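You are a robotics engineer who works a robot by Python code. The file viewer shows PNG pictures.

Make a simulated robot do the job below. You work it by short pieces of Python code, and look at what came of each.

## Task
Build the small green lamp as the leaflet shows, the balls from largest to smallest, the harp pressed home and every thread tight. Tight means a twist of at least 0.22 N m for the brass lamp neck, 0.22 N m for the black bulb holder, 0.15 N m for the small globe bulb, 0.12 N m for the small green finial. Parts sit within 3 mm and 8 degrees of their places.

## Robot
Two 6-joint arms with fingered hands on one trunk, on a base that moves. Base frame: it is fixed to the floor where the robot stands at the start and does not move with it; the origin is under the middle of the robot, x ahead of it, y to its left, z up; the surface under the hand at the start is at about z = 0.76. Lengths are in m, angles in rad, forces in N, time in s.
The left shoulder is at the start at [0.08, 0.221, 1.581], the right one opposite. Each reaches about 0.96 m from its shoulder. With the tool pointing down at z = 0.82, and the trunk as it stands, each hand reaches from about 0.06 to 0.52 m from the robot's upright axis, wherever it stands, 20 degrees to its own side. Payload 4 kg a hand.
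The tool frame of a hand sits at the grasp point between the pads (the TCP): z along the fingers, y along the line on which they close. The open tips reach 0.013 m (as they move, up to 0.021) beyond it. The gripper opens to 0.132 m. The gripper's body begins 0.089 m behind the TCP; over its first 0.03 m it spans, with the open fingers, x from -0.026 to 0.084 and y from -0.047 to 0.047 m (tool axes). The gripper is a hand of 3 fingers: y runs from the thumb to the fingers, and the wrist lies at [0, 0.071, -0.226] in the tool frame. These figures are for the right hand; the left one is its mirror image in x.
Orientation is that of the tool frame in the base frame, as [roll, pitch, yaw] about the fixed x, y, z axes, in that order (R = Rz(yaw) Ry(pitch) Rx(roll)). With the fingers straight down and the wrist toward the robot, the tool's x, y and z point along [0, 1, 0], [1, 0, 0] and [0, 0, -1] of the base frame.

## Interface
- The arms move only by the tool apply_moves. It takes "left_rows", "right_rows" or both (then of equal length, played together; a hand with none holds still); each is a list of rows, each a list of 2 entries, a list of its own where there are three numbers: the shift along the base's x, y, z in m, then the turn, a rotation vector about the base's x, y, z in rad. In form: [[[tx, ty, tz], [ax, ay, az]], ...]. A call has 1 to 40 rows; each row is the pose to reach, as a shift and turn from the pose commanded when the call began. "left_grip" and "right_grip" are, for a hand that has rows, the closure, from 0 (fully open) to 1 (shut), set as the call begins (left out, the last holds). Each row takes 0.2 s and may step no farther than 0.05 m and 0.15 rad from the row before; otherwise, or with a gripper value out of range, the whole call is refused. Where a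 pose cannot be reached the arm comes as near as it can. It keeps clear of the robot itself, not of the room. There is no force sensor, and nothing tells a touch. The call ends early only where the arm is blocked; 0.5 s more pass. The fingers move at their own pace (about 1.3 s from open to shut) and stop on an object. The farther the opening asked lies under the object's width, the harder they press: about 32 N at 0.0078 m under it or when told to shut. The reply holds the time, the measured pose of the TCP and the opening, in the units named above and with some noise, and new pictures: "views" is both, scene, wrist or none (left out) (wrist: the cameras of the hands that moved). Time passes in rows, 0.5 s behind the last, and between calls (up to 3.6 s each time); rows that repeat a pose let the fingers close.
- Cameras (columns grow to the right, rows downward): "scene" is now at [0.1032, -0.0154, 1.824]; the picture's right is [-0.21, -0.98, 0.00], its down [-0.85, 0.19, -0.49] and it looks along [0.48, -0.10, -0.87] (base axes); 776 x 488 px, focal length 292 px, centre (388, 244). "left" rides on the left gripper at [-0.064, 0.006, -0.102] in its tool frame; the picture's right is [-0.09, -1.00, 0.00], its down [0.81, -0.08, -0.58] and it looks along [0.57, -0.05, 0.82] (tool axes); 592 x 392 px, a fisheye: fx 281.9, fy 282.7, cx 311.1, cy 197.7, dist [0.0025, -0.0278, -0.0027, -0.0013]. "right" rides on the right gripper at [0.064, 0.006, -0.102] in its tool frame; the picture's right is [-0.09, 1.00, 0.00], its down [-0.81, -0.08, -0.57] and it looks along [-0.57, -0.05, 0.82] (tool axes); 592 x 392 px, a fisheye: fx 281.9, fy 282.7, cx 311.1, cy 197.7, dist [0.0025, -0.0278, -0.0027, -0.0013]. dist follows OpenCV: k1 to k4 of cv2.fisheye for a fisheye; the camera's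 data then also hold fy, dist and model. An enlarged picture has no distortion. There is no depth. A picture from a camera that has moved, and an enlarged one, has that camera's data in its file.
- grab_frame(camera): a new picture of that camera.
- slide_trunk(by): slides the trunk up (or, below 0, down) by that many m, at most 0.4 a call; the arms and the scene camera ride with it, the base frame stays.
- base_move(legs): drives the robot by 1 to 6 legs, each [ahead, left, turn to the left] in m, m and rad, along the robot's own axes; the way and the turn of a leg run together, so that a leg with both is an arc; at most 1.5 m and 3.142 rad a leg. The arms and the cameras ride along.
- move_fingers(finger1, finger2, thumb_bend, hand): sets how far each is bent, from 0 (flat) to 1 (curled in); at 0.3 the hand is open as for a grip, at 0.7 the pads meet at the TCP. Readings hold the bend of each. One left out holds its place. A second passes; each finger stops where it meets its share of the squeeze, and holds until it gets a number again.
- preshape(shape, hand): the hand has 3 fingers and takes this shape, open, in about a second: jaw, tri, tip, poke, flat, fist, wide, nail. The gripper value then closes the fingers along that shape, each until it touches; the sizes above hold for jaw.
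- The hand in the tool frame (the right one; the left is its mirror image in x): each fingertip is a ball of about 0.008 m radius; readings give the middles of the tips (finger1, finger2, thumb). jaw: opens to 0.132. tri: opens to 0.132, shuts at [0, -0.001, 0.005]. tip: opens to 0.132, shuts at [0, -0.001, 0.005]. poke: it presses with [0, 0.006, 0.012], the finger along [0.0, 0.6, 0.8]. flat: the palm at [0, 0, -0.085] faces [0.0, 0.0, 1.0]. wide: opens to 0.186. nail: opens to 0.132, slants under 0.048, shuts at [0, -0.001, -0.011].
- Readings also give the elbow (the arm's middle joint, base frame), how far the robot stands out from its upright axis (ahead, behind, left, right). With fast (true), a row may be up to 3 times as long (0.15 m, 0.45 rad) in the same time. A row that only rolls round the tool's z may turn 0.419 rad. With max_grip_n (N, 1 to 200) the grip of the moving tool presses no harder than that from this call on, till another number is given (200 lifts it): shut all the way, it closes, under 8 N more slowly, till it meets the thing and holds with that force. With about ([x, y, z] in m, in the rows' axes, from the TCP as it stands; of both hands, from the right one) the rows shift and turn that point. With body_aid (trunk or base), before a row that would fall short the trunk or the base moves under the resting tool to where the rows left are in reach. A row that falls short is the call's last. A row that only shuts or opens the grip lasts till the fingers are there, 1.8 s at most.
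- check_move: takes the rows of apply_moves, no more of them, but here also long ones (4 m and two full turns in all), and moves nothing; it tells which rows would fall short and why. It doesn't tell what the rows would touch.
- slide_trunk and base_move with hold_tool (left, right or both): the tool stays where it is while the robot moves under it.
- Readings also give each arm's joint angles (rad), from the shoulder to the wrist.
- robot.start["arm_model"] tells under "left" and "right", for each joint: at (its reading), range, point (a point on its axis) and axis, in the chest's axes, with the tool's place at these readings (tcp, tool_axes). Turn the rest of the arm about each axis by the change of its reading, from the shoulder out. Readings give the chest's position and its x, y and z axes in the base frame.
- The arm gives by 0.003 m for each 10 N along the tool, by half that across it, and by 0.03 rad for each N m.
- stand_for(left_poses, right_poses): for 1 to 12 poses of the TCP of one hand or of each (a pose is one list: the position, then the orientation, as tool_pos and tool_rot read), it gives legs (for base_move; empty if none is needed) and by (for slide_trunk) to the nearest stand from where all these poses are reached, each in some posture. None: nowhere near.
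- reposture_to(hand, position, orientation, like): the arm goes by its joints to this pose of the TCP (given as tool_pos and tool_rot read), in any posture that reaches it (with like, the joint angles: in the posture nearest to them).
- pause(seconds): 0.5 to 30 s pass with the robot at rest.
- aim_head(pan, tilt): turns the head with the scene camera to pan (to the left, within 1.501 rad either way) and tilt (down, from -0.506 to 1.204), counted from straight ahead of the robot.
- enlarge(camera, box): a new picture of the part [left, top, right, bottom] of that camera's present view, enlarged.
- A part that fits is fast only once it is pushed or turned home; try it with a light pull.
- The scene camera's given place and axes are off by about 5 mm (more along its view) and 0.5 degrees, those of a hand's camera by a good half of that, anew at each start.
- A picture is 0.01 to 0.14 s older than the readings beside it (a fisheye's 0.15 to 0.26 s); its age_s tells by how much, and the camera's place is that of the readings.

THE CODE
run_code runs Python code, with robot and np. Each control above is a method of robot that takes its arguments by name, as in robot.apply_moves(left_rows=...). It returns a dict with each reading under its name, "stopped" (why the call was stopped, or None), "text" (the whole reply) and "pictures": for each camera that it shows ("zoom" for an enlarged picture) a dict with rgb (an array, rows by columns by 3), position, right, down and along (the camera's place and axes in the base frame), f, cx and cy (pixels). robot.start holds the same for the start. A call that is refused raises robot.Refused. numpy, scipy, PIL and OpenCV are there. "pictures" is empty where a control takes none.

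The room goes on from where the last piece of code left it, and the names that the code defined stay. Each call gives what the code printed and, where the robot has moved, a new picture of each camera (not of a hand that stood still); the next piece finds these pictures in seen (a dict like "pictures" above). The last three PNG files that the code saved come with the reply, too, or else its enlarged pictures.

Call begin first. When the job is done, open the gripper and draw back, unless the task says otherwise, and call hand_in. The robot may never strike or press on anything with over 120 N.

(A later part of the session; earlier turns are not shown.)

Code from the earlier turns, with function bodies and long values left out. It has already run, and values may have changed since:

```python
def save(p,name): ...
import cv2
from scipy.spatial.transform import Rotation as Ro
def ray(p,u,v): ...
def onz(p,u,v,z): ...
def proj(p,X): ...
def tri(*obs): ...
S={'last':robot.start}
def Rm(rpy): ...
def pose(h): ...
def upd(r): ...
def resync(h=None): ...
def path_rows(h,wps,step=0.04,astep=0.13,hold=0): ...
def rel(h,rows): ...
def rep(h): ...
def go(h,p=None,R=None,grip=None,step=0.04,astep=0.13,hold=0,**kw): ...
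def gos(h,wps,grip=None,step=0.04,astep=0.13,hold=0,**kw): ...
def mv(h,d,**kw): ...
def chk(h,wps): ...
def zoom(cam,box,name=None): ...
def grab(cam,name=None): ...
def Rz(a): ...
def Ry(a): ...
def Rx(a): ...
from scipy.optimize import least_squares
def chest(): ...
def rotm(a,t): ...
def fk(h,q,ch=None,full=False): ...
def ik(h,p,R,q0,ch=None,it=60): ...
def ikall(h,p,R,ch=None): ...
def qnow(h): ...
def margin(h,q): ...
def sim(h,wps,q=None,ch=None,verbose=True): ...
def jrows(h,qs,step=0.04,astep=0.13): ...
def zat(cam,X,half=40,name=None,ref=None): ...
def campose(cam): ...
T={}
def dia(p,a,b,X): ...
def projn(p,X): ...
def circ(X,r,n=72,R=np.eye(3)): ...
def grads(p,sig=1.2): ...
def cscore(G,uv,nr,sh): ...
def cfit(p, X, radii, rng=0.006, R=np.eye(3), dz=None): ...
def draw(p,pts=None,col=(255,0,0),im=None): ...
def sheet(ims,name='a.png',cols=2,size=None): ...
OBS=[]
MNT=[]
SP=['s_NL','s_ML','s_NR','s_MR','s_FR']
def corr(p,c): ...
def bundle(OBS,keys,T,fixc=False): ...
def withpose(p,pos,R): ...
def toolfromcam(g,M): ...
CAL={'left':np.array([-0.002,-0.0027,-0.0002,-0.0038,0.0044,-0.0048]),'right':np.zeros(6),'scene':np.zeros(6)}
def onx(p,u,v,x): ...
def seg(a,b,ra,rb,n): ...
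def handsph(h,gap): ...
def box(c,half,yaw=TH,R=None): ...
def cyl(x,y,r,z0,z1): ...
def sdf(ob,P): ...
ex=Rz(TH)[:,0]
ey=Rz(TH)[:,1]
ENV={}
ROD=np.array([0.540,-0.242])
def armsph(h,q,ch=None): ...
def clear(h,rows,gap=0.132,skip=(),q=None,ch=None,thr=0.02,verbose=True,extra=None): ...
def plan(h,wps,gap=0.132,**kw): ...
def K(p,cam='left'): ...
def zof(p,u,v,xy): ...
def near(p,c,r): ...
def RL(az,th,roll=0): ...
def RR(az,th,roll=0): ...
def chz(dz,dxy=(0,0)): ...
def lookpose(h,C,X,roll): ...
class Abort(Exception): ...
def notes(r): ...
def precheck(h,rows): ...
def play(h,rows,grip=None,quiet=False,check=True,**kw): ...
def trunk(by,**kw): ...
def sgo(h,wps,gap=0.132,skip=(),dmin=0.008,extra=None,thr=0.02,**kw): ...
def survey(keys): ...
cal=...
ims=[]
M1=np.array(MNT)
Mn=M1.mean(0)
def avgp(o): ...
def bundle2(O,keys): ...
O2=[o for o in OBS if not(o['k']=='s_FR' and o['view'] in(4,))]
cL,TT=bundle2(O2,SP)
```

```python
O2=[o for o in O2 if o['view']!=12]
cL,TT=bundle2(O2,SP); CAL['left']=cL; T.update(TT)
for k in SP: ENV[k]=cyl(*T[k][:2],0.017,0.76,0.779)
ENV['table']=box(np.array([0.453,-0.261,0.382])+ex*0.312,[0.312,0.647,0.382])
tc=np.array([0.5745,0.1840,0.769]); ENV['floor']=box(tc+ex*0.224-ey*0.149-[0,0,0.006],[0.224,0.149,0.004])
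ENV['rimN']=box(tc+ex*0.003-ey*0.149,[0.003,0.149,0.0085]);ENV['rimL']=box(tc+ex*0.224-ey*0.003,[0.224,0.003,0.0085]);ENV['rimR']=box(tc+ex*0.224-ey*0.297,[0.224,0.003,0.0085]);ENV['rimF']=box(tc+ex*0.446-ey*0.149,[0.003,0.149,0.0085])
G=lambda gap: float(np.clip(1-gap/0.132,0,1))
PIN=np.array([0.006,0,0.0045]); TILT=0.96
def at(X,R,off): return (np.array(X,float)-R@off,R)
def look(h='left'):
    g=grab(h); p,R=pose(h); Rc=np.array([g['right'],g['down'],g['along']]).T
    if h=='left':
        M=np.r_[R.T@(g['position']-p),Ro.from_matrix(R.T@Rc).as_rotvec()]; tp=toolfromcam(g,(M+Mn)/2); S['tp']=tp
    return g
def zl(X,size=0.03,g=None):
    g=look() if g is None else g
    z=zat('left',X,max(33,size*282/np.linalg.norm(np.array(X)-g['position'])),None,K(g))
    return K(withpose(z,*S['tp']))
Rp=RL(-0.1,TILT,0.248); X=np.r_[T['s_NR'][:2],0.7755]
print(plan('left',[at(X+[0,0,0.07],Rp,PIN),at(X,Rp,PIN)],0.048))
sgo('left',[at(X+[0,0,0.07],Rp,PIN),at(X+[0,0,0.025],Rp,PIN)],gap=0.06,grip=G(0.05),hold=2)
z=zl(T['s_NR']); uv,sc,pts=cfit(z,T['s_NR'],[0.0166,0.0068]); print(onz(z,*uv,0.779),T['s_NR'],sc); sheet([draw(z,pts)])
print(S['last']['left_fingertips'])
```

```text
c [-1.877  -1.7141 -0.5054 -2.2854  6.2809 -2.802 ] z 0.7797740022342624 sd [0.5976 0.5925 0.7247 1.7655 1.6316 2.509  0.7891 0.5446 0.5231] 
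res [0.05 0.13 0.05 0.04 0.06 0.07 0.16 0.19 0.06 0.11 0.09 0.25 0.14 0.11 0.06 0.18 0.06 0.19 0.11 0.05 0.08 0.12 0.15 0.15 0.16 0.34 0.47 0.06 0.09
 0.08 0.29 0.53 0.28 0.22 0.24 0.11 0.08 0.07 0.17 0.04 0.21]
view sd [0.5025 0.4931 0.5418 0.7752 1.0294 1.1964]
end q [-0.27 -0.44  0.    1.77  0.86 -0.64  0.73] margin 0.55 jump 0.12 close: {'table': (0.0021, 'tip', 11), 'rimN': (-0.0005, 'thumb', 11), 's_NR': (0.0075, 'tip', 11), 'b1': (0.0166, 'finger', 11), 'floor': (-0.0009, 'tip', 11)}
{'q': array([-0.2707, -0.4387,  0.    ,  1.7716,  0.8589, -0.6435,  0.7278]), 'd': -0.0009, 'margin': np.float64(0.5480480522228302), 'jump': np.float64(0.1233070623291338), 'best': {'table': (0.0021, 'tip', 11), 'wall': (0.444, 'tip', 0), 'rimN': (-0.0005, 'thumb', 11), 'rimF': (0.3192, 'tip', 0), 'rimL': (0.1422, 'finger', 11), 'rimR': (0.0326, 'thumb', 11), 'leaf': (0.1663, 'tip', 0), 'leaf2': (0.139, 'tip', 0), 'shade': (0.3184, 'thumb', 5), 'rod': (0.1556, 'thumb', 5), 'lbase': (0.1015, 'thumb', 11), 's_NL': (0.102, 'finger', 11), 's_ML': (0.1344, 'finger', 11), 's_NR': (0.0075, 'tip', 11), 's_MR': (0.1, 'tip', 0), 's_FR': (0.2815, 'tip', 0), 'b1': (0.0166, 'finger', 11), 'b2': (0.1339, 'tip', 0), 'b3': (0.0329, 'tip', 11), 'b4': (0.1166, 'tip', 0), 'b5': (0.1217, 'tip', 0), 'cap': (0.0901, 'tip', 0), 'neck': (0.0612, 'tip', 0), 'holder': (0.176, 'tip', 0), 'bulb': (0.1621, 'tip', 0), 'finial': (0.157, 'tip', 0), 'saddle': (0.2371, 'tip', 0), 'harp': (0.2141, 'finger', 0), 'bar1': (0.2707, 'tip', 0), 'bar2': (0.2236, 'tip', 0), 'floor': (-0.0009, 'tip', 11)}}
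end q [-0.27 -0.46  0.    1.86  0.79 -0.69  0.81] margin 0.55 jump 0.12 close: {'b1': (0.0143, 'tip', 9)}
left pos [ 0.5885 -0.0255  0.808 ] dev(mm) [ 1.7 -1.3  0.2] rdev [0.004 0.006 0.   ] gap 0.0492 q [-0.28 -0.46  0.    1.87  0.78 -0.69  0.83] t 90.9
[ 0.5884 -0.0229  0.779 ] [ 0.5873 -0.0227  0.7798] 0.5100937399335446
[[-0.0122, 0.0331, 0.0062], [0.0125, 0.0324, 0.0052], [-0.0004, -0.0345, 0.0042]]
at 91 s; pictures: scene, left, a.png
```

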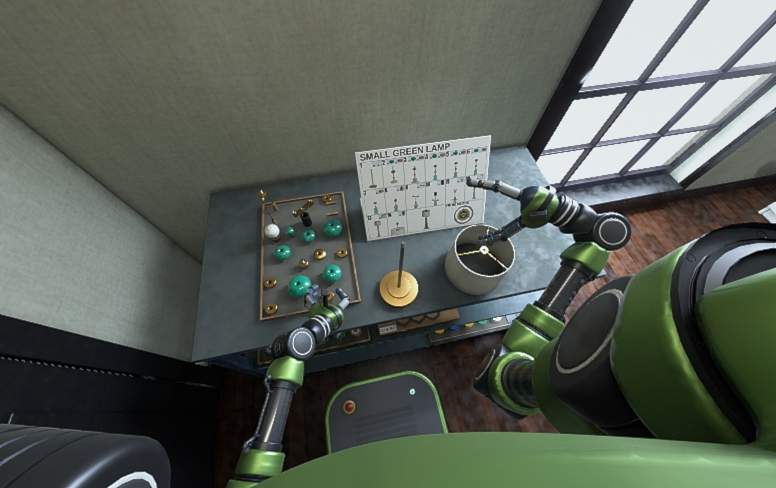

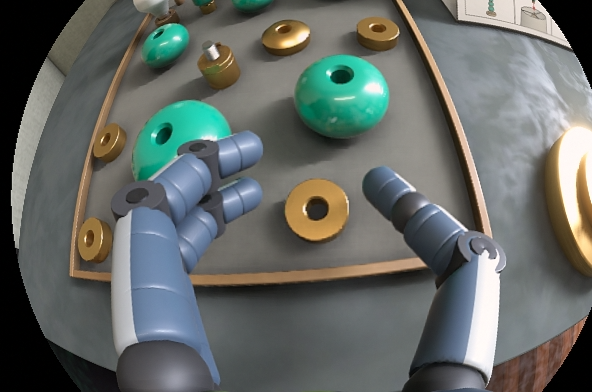

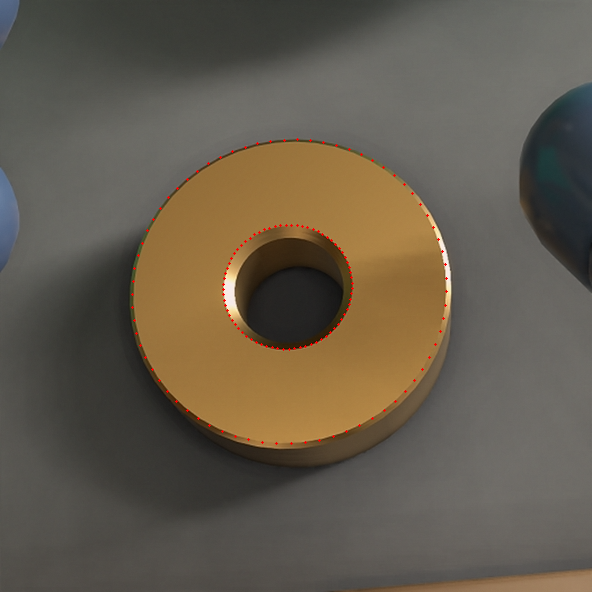

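```python
for th in (0.9,0.96):
  for az in(-0.5,-0.8,-1.0):
    Rq=RL(az,th,0.248); Rp=RL(-0.1,th,0.248)
    w=[at(X+[0.02,0,0.09],Rp,PIN),at([0.62,-0.10,1.09],Rq,PIN),at([*ROD,1.09],Rq,PIN),at([*ROD,0.792],Rq,PIN)]
    print(th,az); c=plan('left',w,0.032,thr=0.03)
    try: precheck('left',path_rows('left',w)); print('ok')
    except Abort as e: print(str(e)[:150])
```

```text
0.9 -0.5
end q [-0.79 -0.18  0.    1.66  0.62 -0.71  1.08] margin 0.13 jump 0.05 close: {'table': (0.0197, 'tip', 51), 'rod': (0.011, 'tip', 35), 'lbase': (-0.0013, 'tip', 51), 's_NR': (0.0273, 'tip', 0), 'b1': (0.0234, 'finger', 0), 'b3': (0.0282, 'tip', 0)}
ok
0.9 -0.8
end q [-0.62 -0.15  0.    1.63  0.87 -1.04  0.64] margin 0.04 jump 0.07 close: {'table': (0.0197, 'tip', 51), 'rod': (0.011, 'tip', 35), 'lbase': (-0.0013, 'tip', 51), 's_NR': (0.0273, 'tip', 0), 'b1': (0.0234, 'finger', 0), 'b3': (0.0282, 'tip', 0)}
ok
0.9 -1.0
IK FAIL row 19 [ 0.6181 -0.0961  1.0833] [-0.06  0.1   0.    2.23  1.13 -2.01  0.94]
left hand would fall short: row 9, 10 (row 9: joint 5 at its end (1 is at the shoulder); short by 0.027 m and 0.105 rad; another posture of the arm re
0.96 -0.5
end q [-0.8  -0.2   0.    1.64  0.65 -0.64  1.02] margin 0.12 jump 0.05 close: {'table': (0.0198, 'tip', 51), 'rod': (0.0104, 'tip', 51), 'lbase': (-0.0012, 'tip', 51), 's_NR': (0.0273, 'tip', 0), 'b1': (0.0235, 'finger', 0), 'b3': (0.0282, 'tip', 0)}
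ok
0.96 -0.8
end q [-0.62 -0.17  0.    1.61  0.92 -0.98  0.55] margin 0.09 jump 0.07 close: {'table': (0.0198, 'tip', 51), 'rod': (0.0104, 'tip', 51), 'lbase': (-0.0012, 'tip', 51), 's_NR': (0.0273, 'tip', 0), 'b1': (0.0235, 'finger', 0), 'b3': (0.0282, 'tip', 0)}
ok
0.96 -1.0
IK FAIL row 19 [ 0.6178 -0.0957  1.0833] [-0.04  0.06  0.    2.24  1.14 -2.01  0.87]
left hand would fall short: row 9 (row 9: joint 5 at its end (1 is at the shoulder); short by 0.016 m and 0.07 rad; another posture of the arm reaches
at 91 s; pictures: scene
```

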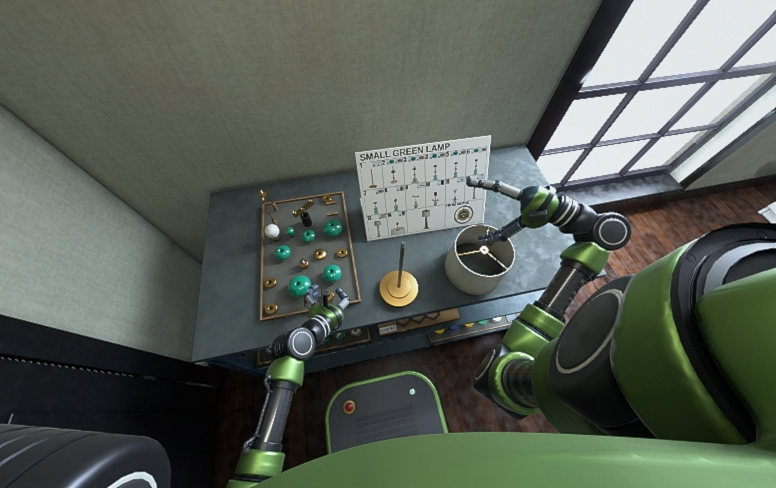

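```python
TILT=0.9; Rp=RL(-0.1,TILT,0.248); X=np.array([0.5877,-0.0228,0.7765])
gos('left',[at(X+[0,0,0.025],Rp,PIN),at(X,Rp,PIN)],step=0.01,hold=1,grip=G(0.046))
z0=zl(T['s_NR'],0.045)
r=go('left',grip=G(0.027),hold=3,max_grip_n=20); print(r['left_fingertips'],r['left_bend'])
z1=zl(T['s_NR'],0.045)
r=mv('left',[0,0,0.02],step=0.007,hold=1); print(r['left_fingertips'])
z2=zl(T['s_NR']+[0,0,0.02],0.045)
z3=zat('right',T['s_NR']+[0,0,0.01],30)
sheet([z0,z1,z2,z3])
```

```text
left pos [ 0.5894 -0.0262  0.7861] dev(mm) [ 1.8 -1.9  2.2] rdev [ 0.002 -0.003 -0.001] gap 0.044 q [-0.27 -0.43  0.    1.81  0.79 -0.71  0.84] t 92.4
left pos [ 0.5887 -0.0254  0.7843] dev(mm) [ 1.1 -1.1  0.4] rdev [ 0.004  0.001 -0.002] gap 0.0279 q [-0.27 -0.43  0.    1.81  0.78 -0.72  0.84] t 94.7
[[-0.012, 0.0186, 0.0047], [0.0123, 0.0232, 0.0047], [0.0004, -0.0224, 0.0029]] [0.64, 0.61, 0.62]
left pos [ 0.5861 -0.0254  0.8023] dev(mm) [-1.5 -1.1 -1.6] rdev [ 0.007  0.003 -0.001] gap 0.0277 q [-0.28 -0.44  0.    1.87  0.74 -0.75  0.9 ] t 95.8
[[-0.012, 0.0186, 0.0047], [0.0119, 0.0222, 0.0046], [-0.0005, -0.0232, 0.0043]]
at 96 s; pictures: scene, left, a.png
```

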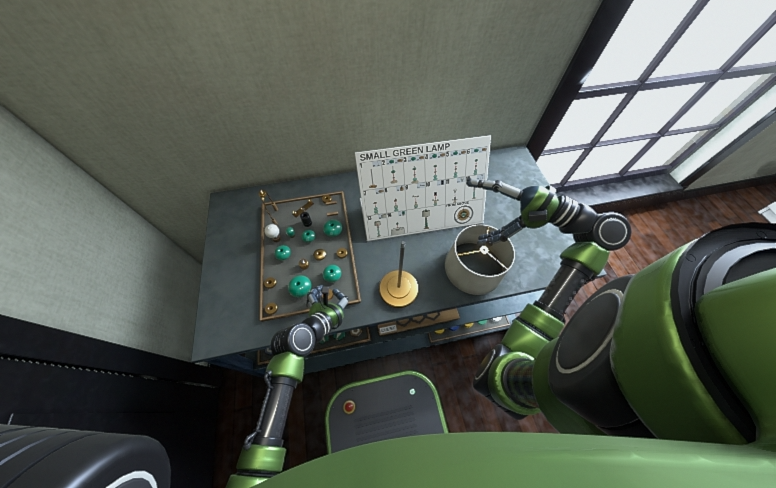

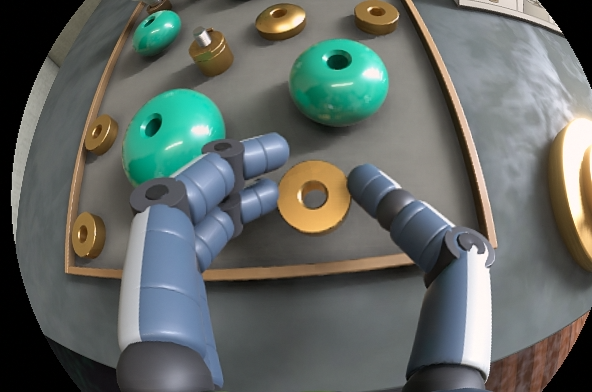

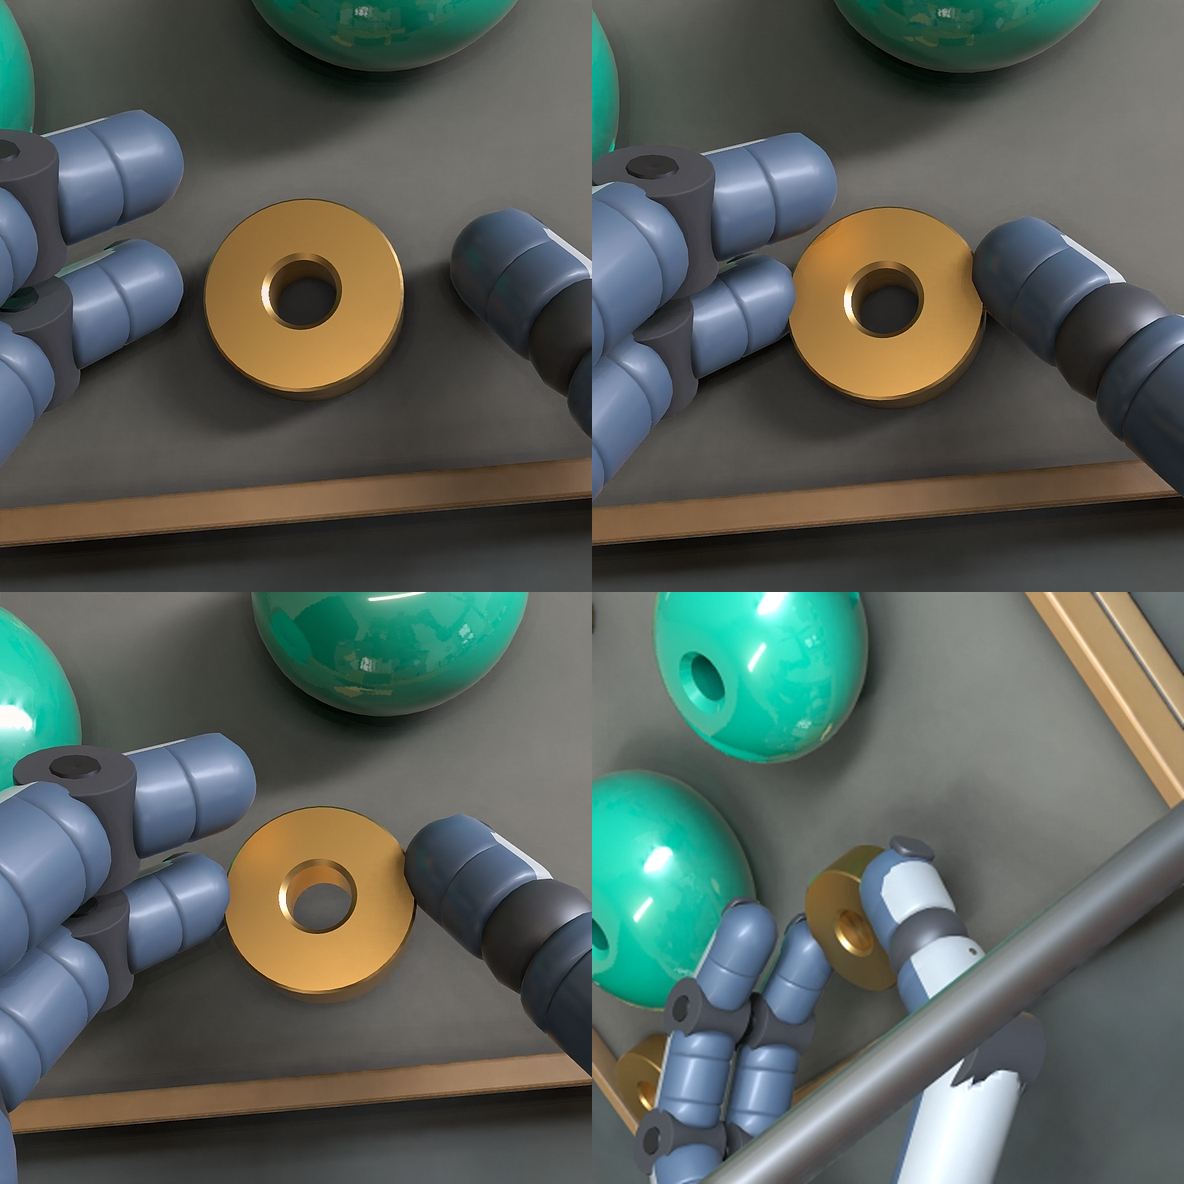

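```python
from scipy.optimize import minimize
def pfit(p,X,circs,R=np.eye(3),tilt=False,rng=0.004,depth=True):
    # circs: (r,dz) ; 3D fit by edge score
    X=np.array(X,float); uv,sc,_=cfit(p,X,[c[0] for c in circs],rng,R,[c[1] for c in circs])
    o,d=ray(p,*uv); X=o+d*np.linalg.norm(X-o); e1=np.cross(d,p['down']);e1/=np.linalg.norm(e1);e2=np.cross(d,e1)
    def model(x):
        Xc=X+(e1*x[0]+e2*x[1]+d*x[2]*5*depth)*1e-3; Rr=Ro.from_rotvec([x[3]*0.03*tilt,x[4]*0.03*tilt,0]).as_matrix()@R; U=[];N=[]
        for r,dz in circs:
            u=projn(p,circ(Xc+dz*Rr[:,2],r,90,Rr)); t=np.roll(u,-1,0)-np.roll(u,1,0); n=np.stack([t[:,1],-t[:,0]],1); U.append(u);N.append(n/np.linalg.norm(n,axis=1)[:,None])
        return Xc,Rr,np.vstack(U),np.vstack(N)
    x=np.zeros(5)
    for sig in(3,1.2):
        Gd=grads(p,sig); f=lambda x:-cscore(Gd,*model(x)[2:],np.zeros((1,2)))[0]
        s=minimize(f,x,method='Nelder-Mead',options=dict(initial_simplex=np.vstack([x,x+np.eye(5)*0.12*sig]),xatol=0.005,fatol=1e-5,maxfev=500)); x=s.x
    Xc,Rr,U,N=model(x); return Xc,Rr,U,-s.fun
SPC=[(0.0166,0),(0.0068,0)]
def inhand(off,circs,size=0.028,tilt=False,Rt=None,rng=0.004):
    g=look(); p,R=S['tp']; X=p+R@off; z=zl(X,size,g); R0=np.eye(3) if Rt is None else R@Rt
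    Xc,Rr,U,sc=pfit(z,X,circs,R0,tilt,rng); o=R.T@(Xc-p); print('inhand',o,'axis',Rr[:,2],'score',round(sc,3)); return o,draw(z,U),z
off0=PIN+Rp.T@np.array([0,0,0.003])
off,im,_=inhand(off0,SPC,tilt=True); print('rel to PIN (world)',Rp@(off-PIN))
Rq=RL(-0.5,TILT,0.248); fw=Rz(-0.5)[:,0]; lf=Rz(-0.5)[:,1]; TIP=np.r_[ROD,1.056]
w=[at(X+[0.02,0,0.10],Rp,PIN),at([0.60,-0.13,1.09],RL(-0.35,TILT,0.248),PIN),at(TIP-fw*0.045+[0,0,0.03],Rq,PIN)]
sgo('left',w,gap=0.03,hold=2)
RO=[]
z=zl(TIP,0.025); RO.append(z); zr=zat('right',TIP,45); zs=zat('scene',TIP,25)
off2,im2,_=inhand(off,SPC,tilt=True)
sheet([im,im2,z,zr])
```

```text
inhand [ 0.0056 -0.0003  0.0025] axis [ 0.0038 -0.0134  0.9999] score 0.524
rel to PIN (world) [-0.0014 -0.0003  0.0014]
end q [-0.85 -0.08  0.    2.48  0.35 -1.52  1.6 ] margin 0.08 jump 0.05 close: {}
left pos [ 0.5014 -0.2251  1.0924] dev(mm) [ 1.5 -3.3 -1. ] rdev [0.002 0.004 0.   ] gap 0.0279 q [-0.87 -0.09  0.    2.48  0.33 -1.52  1.61] t 99.2
inhand [ 0.0058 -0.0003  0.0026] axis [-0.0413 -0.0016  0.9991] score 0.577
at 99 s; pictures: scene, left, a.png
```

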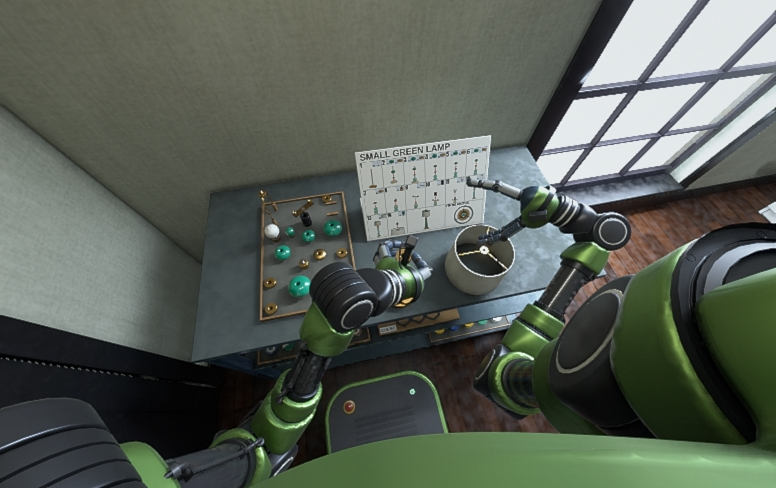

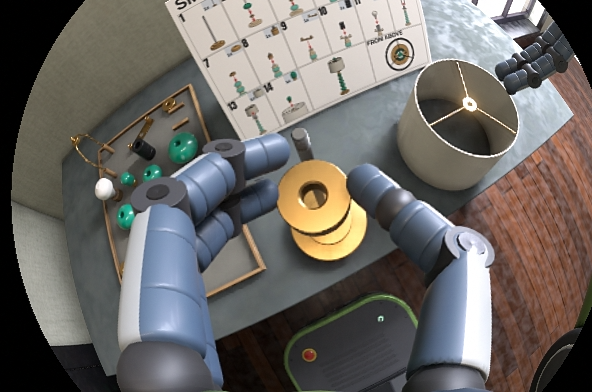

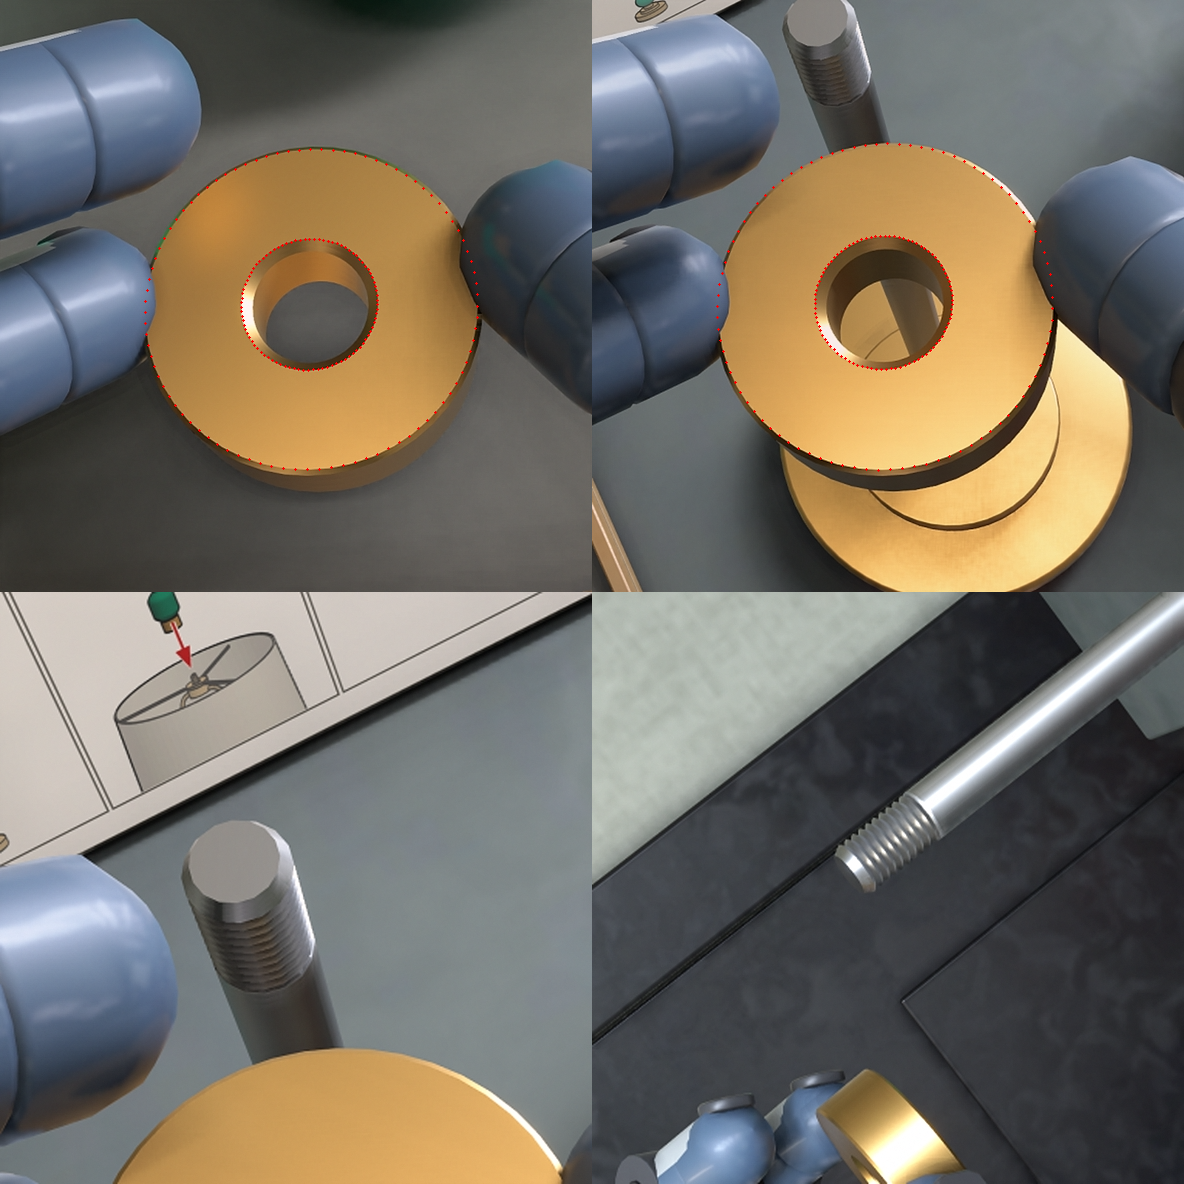

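```python
def upright(p,X,half=0.04,n=592,up=(0,0,1.)):
    C=np.array(p['position']); a=np.array(X,float)-C; D=np.linalg.norm(a); a/=D; r=np.cross(a,up); r/=np.linalg.norm(r); d=np.cross(a,r)
    f=n/2/(half/D); uu,vv=np.meshgrid(np.arange(n)-n/2,np.arange(n)-n/2); P=C+a+uu[...,None]/f*r+vv[...,None]/f*d
    m=projn(p,P).astype(np.float32); im=cv2.remap(np.asarray(p['rgb']).astype(np.uint8),m[...,0],m[...,1],cv2.INTER_CUBIC)
    return dict(rgb=im,position=C,right=r,down=d,along=a,f=f,cx=n/2,cy=n/2)
def side(X,half=0.04,cam='right'):
    g=grab(cam); D=np.linalg.norm(np.array(X)-g['position']); z=zat(cam,X,max(33,1.35*half*282/D),None,K(g,cam)); return upright(K(z,cam),X,half)
X1,e=tri((z,234,268),(zr,259,279)); print(X1,e); TIP=X1
ims=[];ob=[]
for d in([-0.06,0.0,0.05],[-0.045,0.035,0.03],[-0.045,-0.03,0.03],[0.0,0.0,0.10]):
    sgo('left',[at(TIP+fw*d[0]+lf*d[1]+[0,0,d[2]],Rq,PIN)],gap=0.03,hold=2,quiet=True); RO.append(zl(TIP,0.02))
for z_ in RO:
    uv,sc,pts=cfit(z_,TIP,[0.0038],0.004); ob.append((z_,*uv)); ims.append(draw(z_,pts)); print(uv,sc)
ims.append(side(TIP))
sheet(ims,'a.png',3,400)
```

```text
[ 0.5461 -0.2399  1.0575] [0.0001, 0.0001]
end q [-0.85 -0.06  0.    2.54  0.35 -1.6   1.63] margin 0.02 jump 0.04 close: {}
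end q [-0.71 -0.11  0.    2.51  0.46 -1.57  1.51] margin 0.03 jump 0.06 close: {}
end q [-0.93 -0.04  0.    2.44  0.29 -1.51  1.65] margin 0.06 jump 0.05 close: {}
end q [-0.77  0.2   0.    2.44  0.42 -1.76  1.65] margin 0.12 jump 0.04 close: {}
[232.6632 271.3138] 0.2629945596894122
[304.3744 307.3871] 0.2637262645315403
[269.4706 322.0883] 0.3208673665552845
[355.2028 301.3449] 0.21155429597255662
[302.4342 329.353 ] 0.17102050832318452
at 104 s; pictures: scene, left, a.png
```

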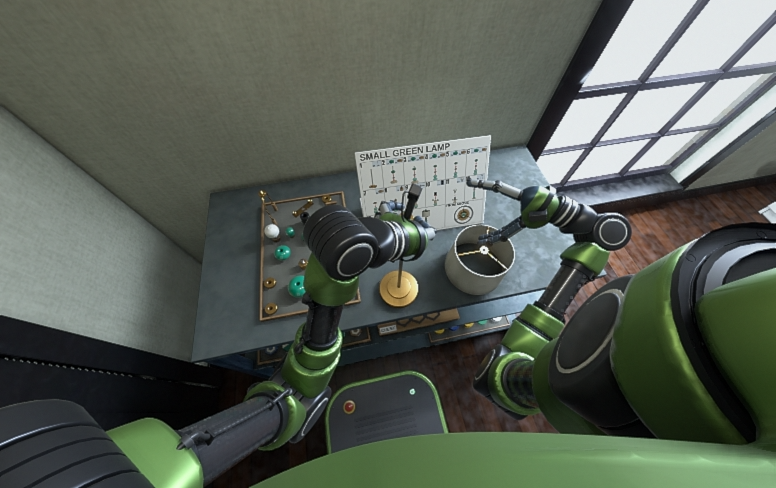

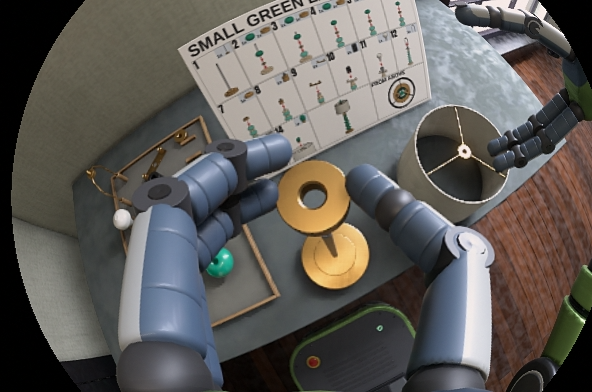

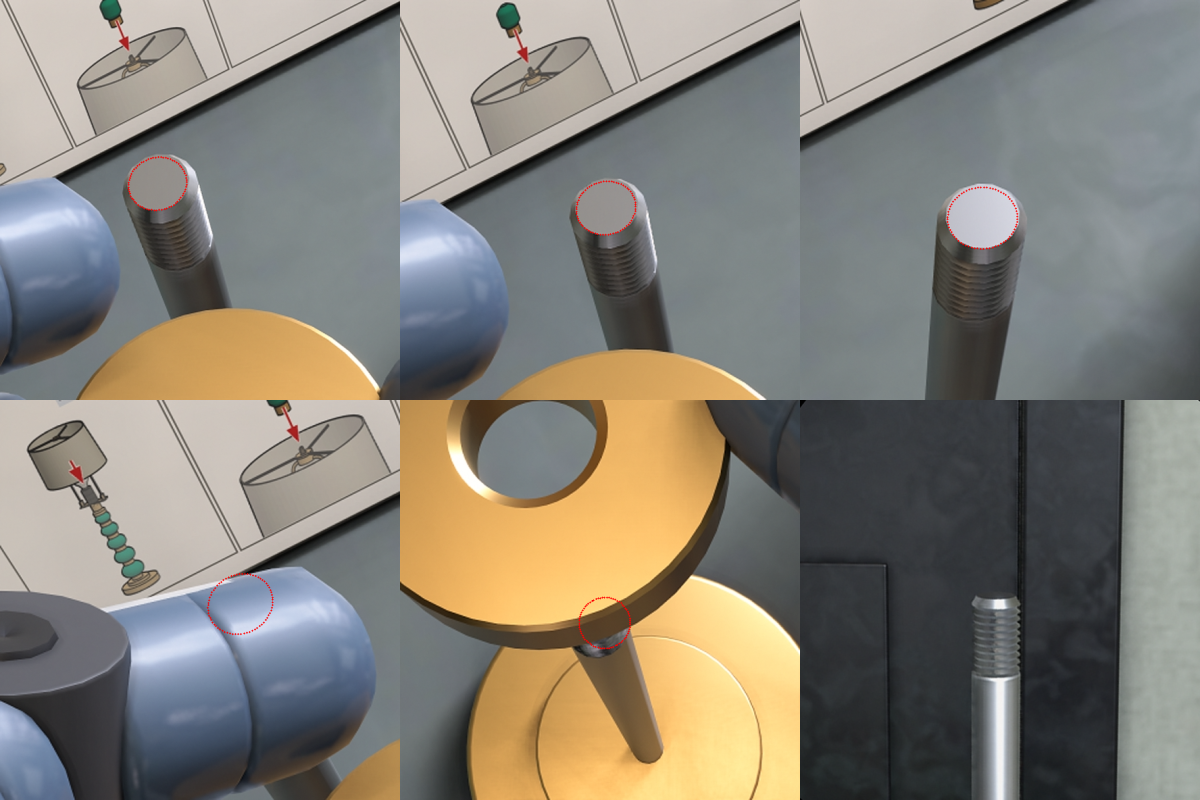

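```python
print(tri(*ob[:3])); TIP,e=tri(*ob[:3],(zr,259,279)); print(TIP,e)
for o in ob[:3]: print(onz(*o,TIP[2]))
z4=RO[4]; print('rod foot',zof(z4,(648-400)*592/400,(751-400)*592/400,TIP))
off=(off+off2)/2
ROD=TIP[:2].copy(); ENV['rod']=cyl(*ROD,0.005,0.76,TIP[2]); ENV['lbase']=cyl(*ROD,0.06,0.76,0.785)
gos('left',[at(TIP+[0,0,0.04],Rq,off),at(TIP+[0,0,0.017],Rq,off)],step=0.015,hold=2)
o3,im,z=inhand(off,SPC); sd=side(TIP+[0,0,0.005],0.03)
sheet([draw(z,projn(z,circ(TIP,0.0038)),(0,255,0),im),sd])
```

```text
(array([ 0.5477, -0.2403,  1.0538]), [0.0003, 0.0005, 0.0002])
[ 0.546  -0.2394  1.0572] [0.0003, 0.0006, 0.0006, 0.0001]
[ 0.5461 -0.2396  1.0572]
[ 0.5454 -0.2395  1.0572]
[ 0.5465 -0.239   1.0572]
rod foot [ 0.5463 -0.2378  0.7454]
left pos [ 0.5457 -0.2424  1.0804] dev(mm) [-1.1 -1.3  0.2] rdev [0.003 0.003 0.   ] gap 0.0278 q [-0.78 -0.01  0.    2.35  0.4  -1.49  1.53] t 106.3
inhand [ 0.0055 -0.      0.002 ] axis [0. 0. 1.] score 0.517
at 106 s; pictures: scene, left, a.png
```

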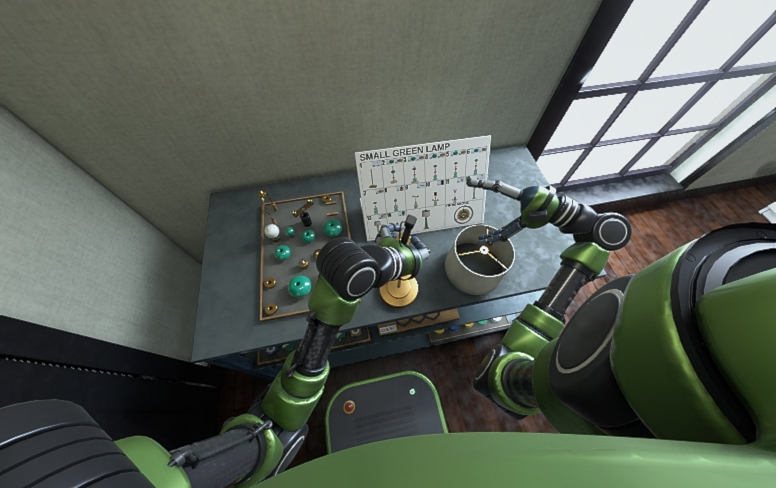

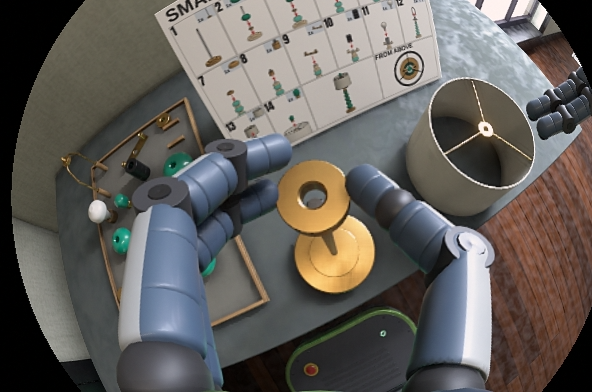

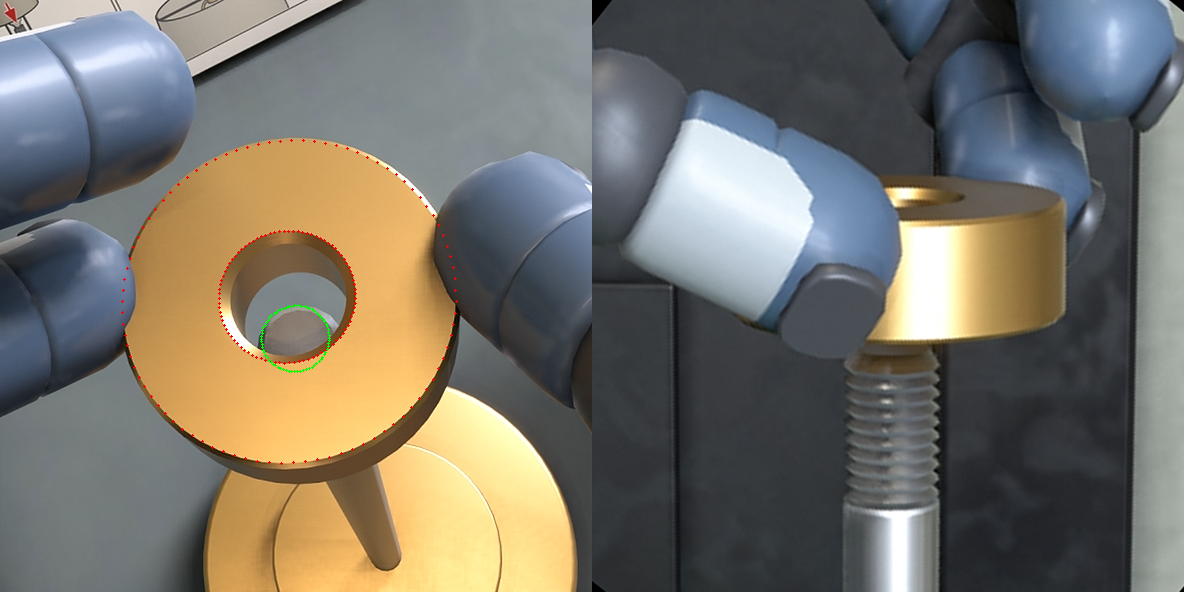

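```python
gos('left',[at(TIP+[0,0,-0.012],Rq,off)],step=0.004,hold=1)
o3,im,z=inhand(off,SPC); sd=side(TIP+[0,0,-0.01],0.03)
sb=side([*ROD,0.78],0.075); zb=zl([*ROD,0.78],0.08)
sheet([im,sd,sb,zb])
```

```text
left pos [ 0.5453 -0.2428  1.0521] dev(mm) [-1.5 -1.7  0.9] rdev [0.003 0.003 0.   ] gap 0.0281 q [-0.78 -0.06  0.    2.31  0.41 -1.4   1.5 ] t 108.2
inhand [0.0062 0.0003 0.0024] axis [0. 0. 1.] score 0.4
at 108 s; pictures: scene, left, a.png
```

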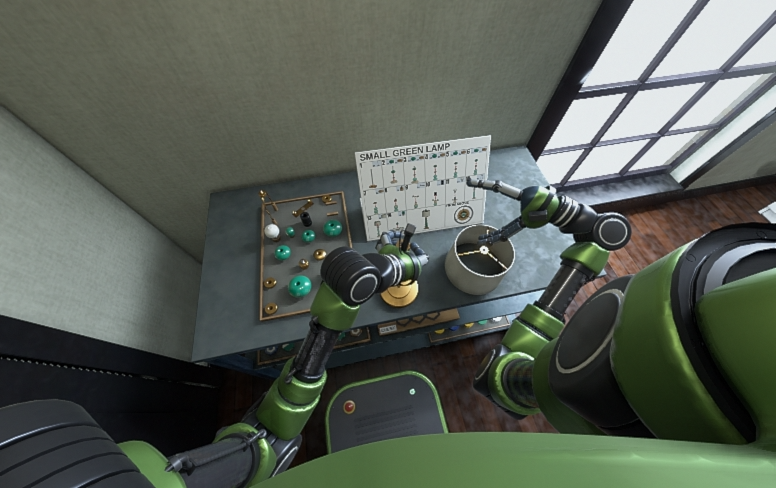

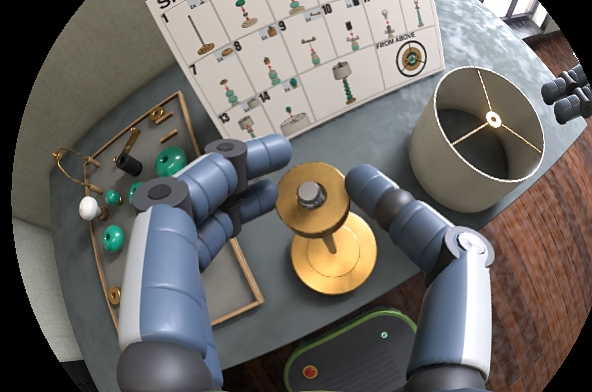

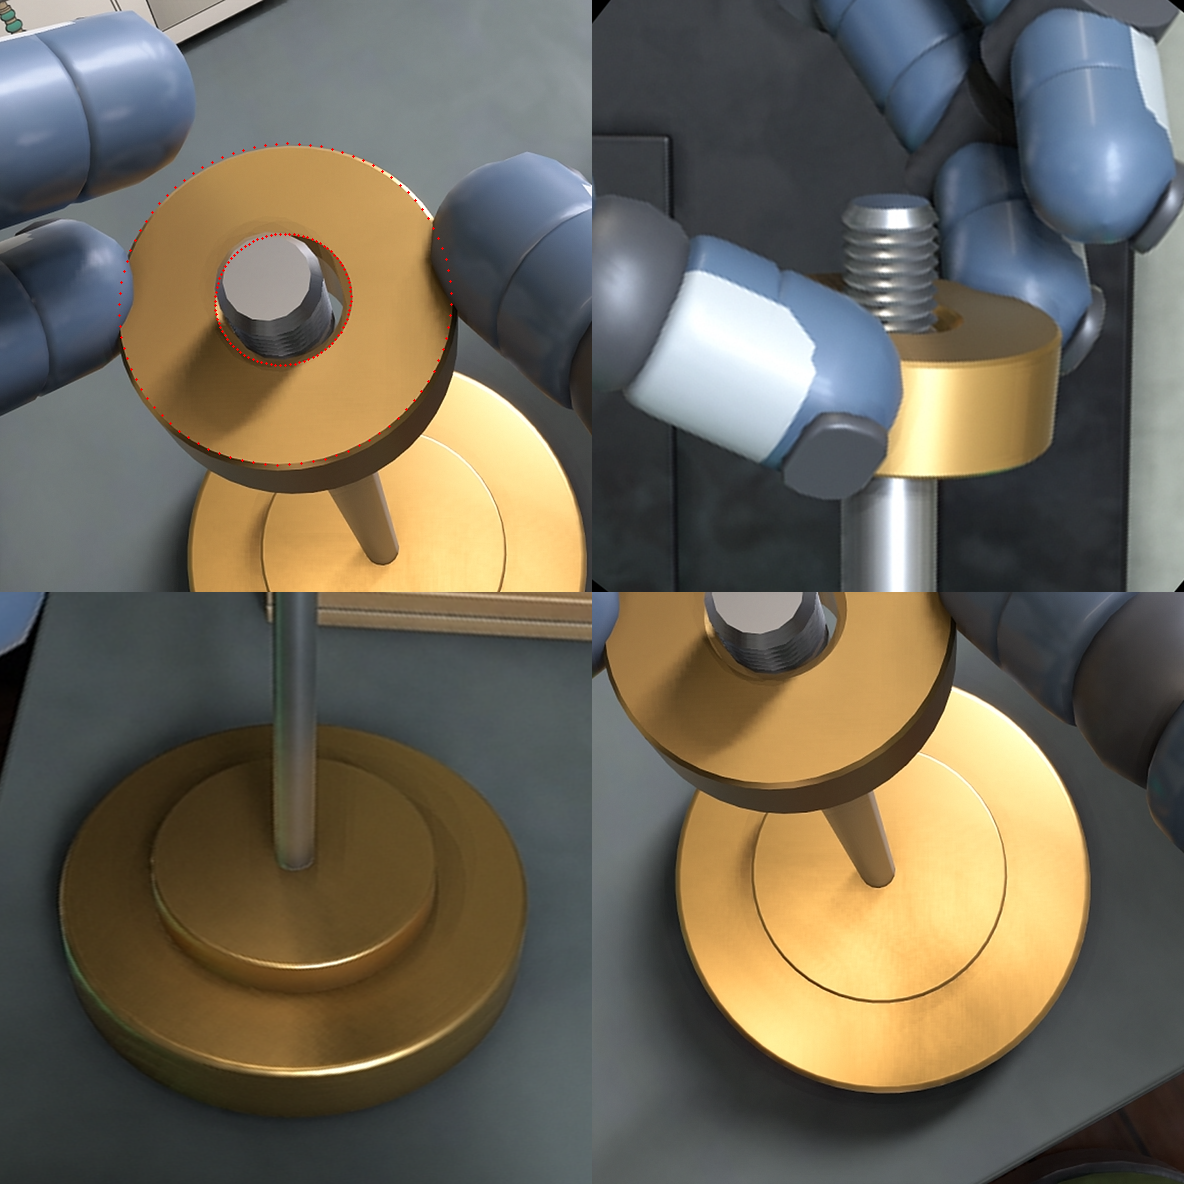

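```python
FOOT,e=tri((sb,294,267),(zb,287,280)); print(FOOT,e, zof(sb,294,267,ROD))
print('step r',np.linalg.norm(onz(sb,152,267,FOOT[2])-onz(sb,437,267,FOOT[2]))/2, 'big top',zof(sb,294,1075-592,near(sb,FOOT,0.06)),'bottom',zof(sb,294,1118-592,near(sb,FOOT,0.06)),np.linalg.norm(onz(sb,62,300,FOOT[2]-0.008)-onz(sb,526,300,FOOT[2]-0.008))/2)
cor=lf*0.0007
gos('left',[at(np.r_[ROD,0.96]+cor,Rq,off)],step=0.008,hold=1)
o3,im,z=inhand(off,SPC); sd=side([*ROD,0.96],0.04); st=side(TIP,0.04)
sheet([im,sd,st],cols=3,size=450)
```

```text
[ 0.5441 -0.2391  0.7904] [0.0015, 0.0015] [ 0.5455 -0.2394  0.7909]
step r 0.035500984502078996 big top [ 0.5439 -0.2991  0.7829] bottom [ 0.5438 -0.2991  0.7654] 0.058247096211577226
left pos [ 0.5453 -0.241   0.9659] dev(mm) [-1.9 -0.5 -0.1] rdev [0.003 0.003 0.   ] gap 0.0281 q [-0.78 -0.17  0.    2.14  0.44 -1.15  1.38] t 110.9
inhand [0.0059 0.0002 0.0019] axis [0. 0. 1.] score 0.447
at 111 s; pictures: scene, left, a.png
```

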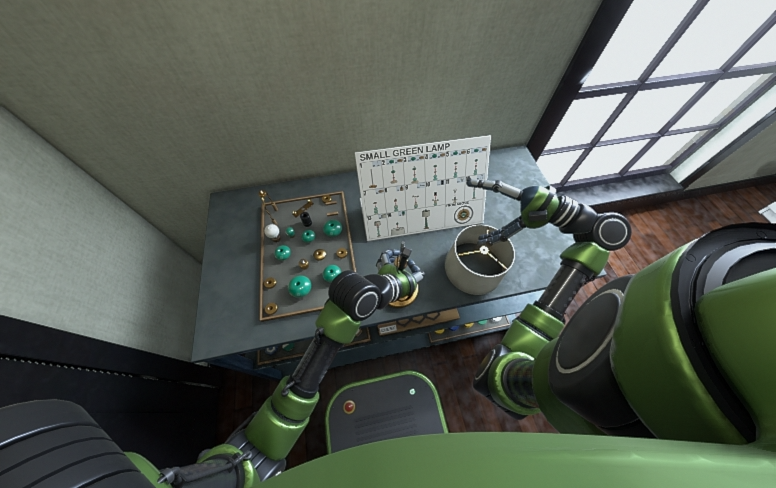

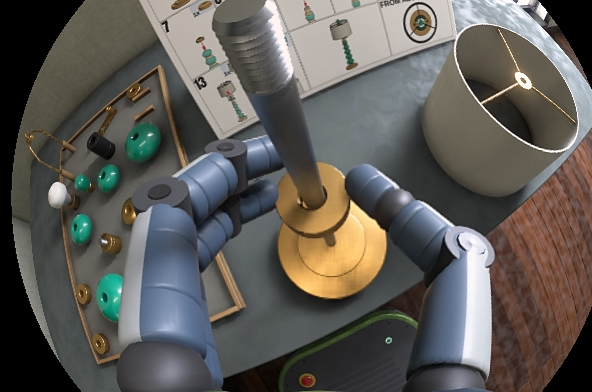

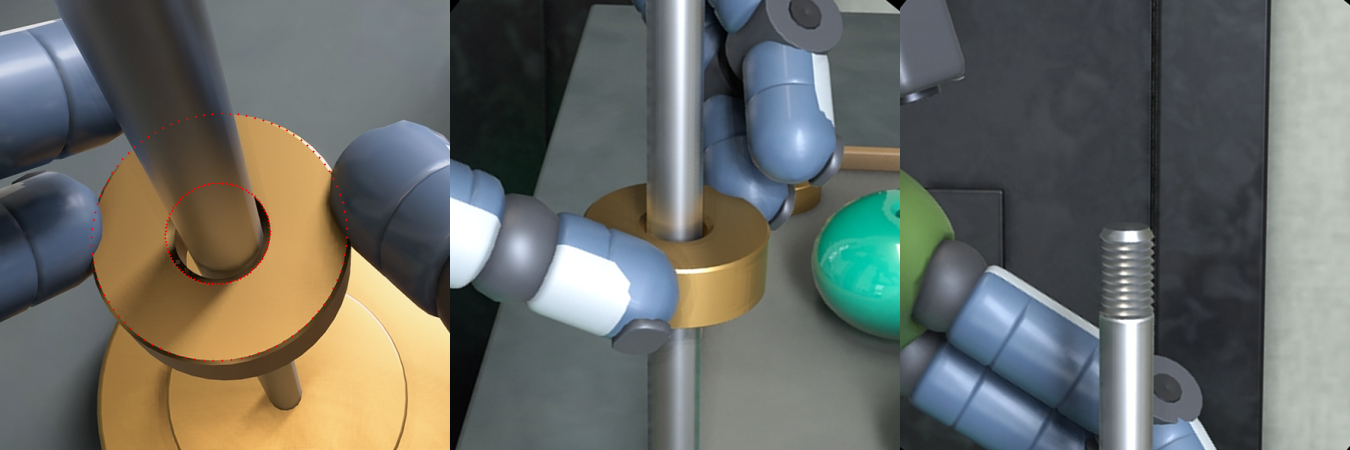

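```python
cor=lf*0.0003
ENV['lbase']=cyl(*ROD,0.059,0.76,0.782); ENV['lstep']=cyl(*ROD,0.036,0.76,0.790)
gos('left',[at(np.r_[ROD,0.82]+cor,Rq,off)+(0.012,),at(np.r_[ROD,0.8045]+cor,Rq,off)+(0.004,)],hold=1)
o3,im,z=inhand(off,SPC); sd=side([*ROD,0.80],0.04); st=side(TIP,0.04)
sheet([im,sd,st],cols=3,size=450)
```

```text
left pos [ 0.5454 -0.2428  0.8085] dev(mm) [-1.6 -2.  -2. ] rdev [0.002 0.004 0.001] gap 0.0281 q [-0.78 -0.19  0.    1.7   0.61 -0.75  1.09] t 114.6
inhand [0.0058 0.0002 0.0018] axis [0. 0. 1.] score 0.421
at 115 s; pictures: scene, left, a.png
```

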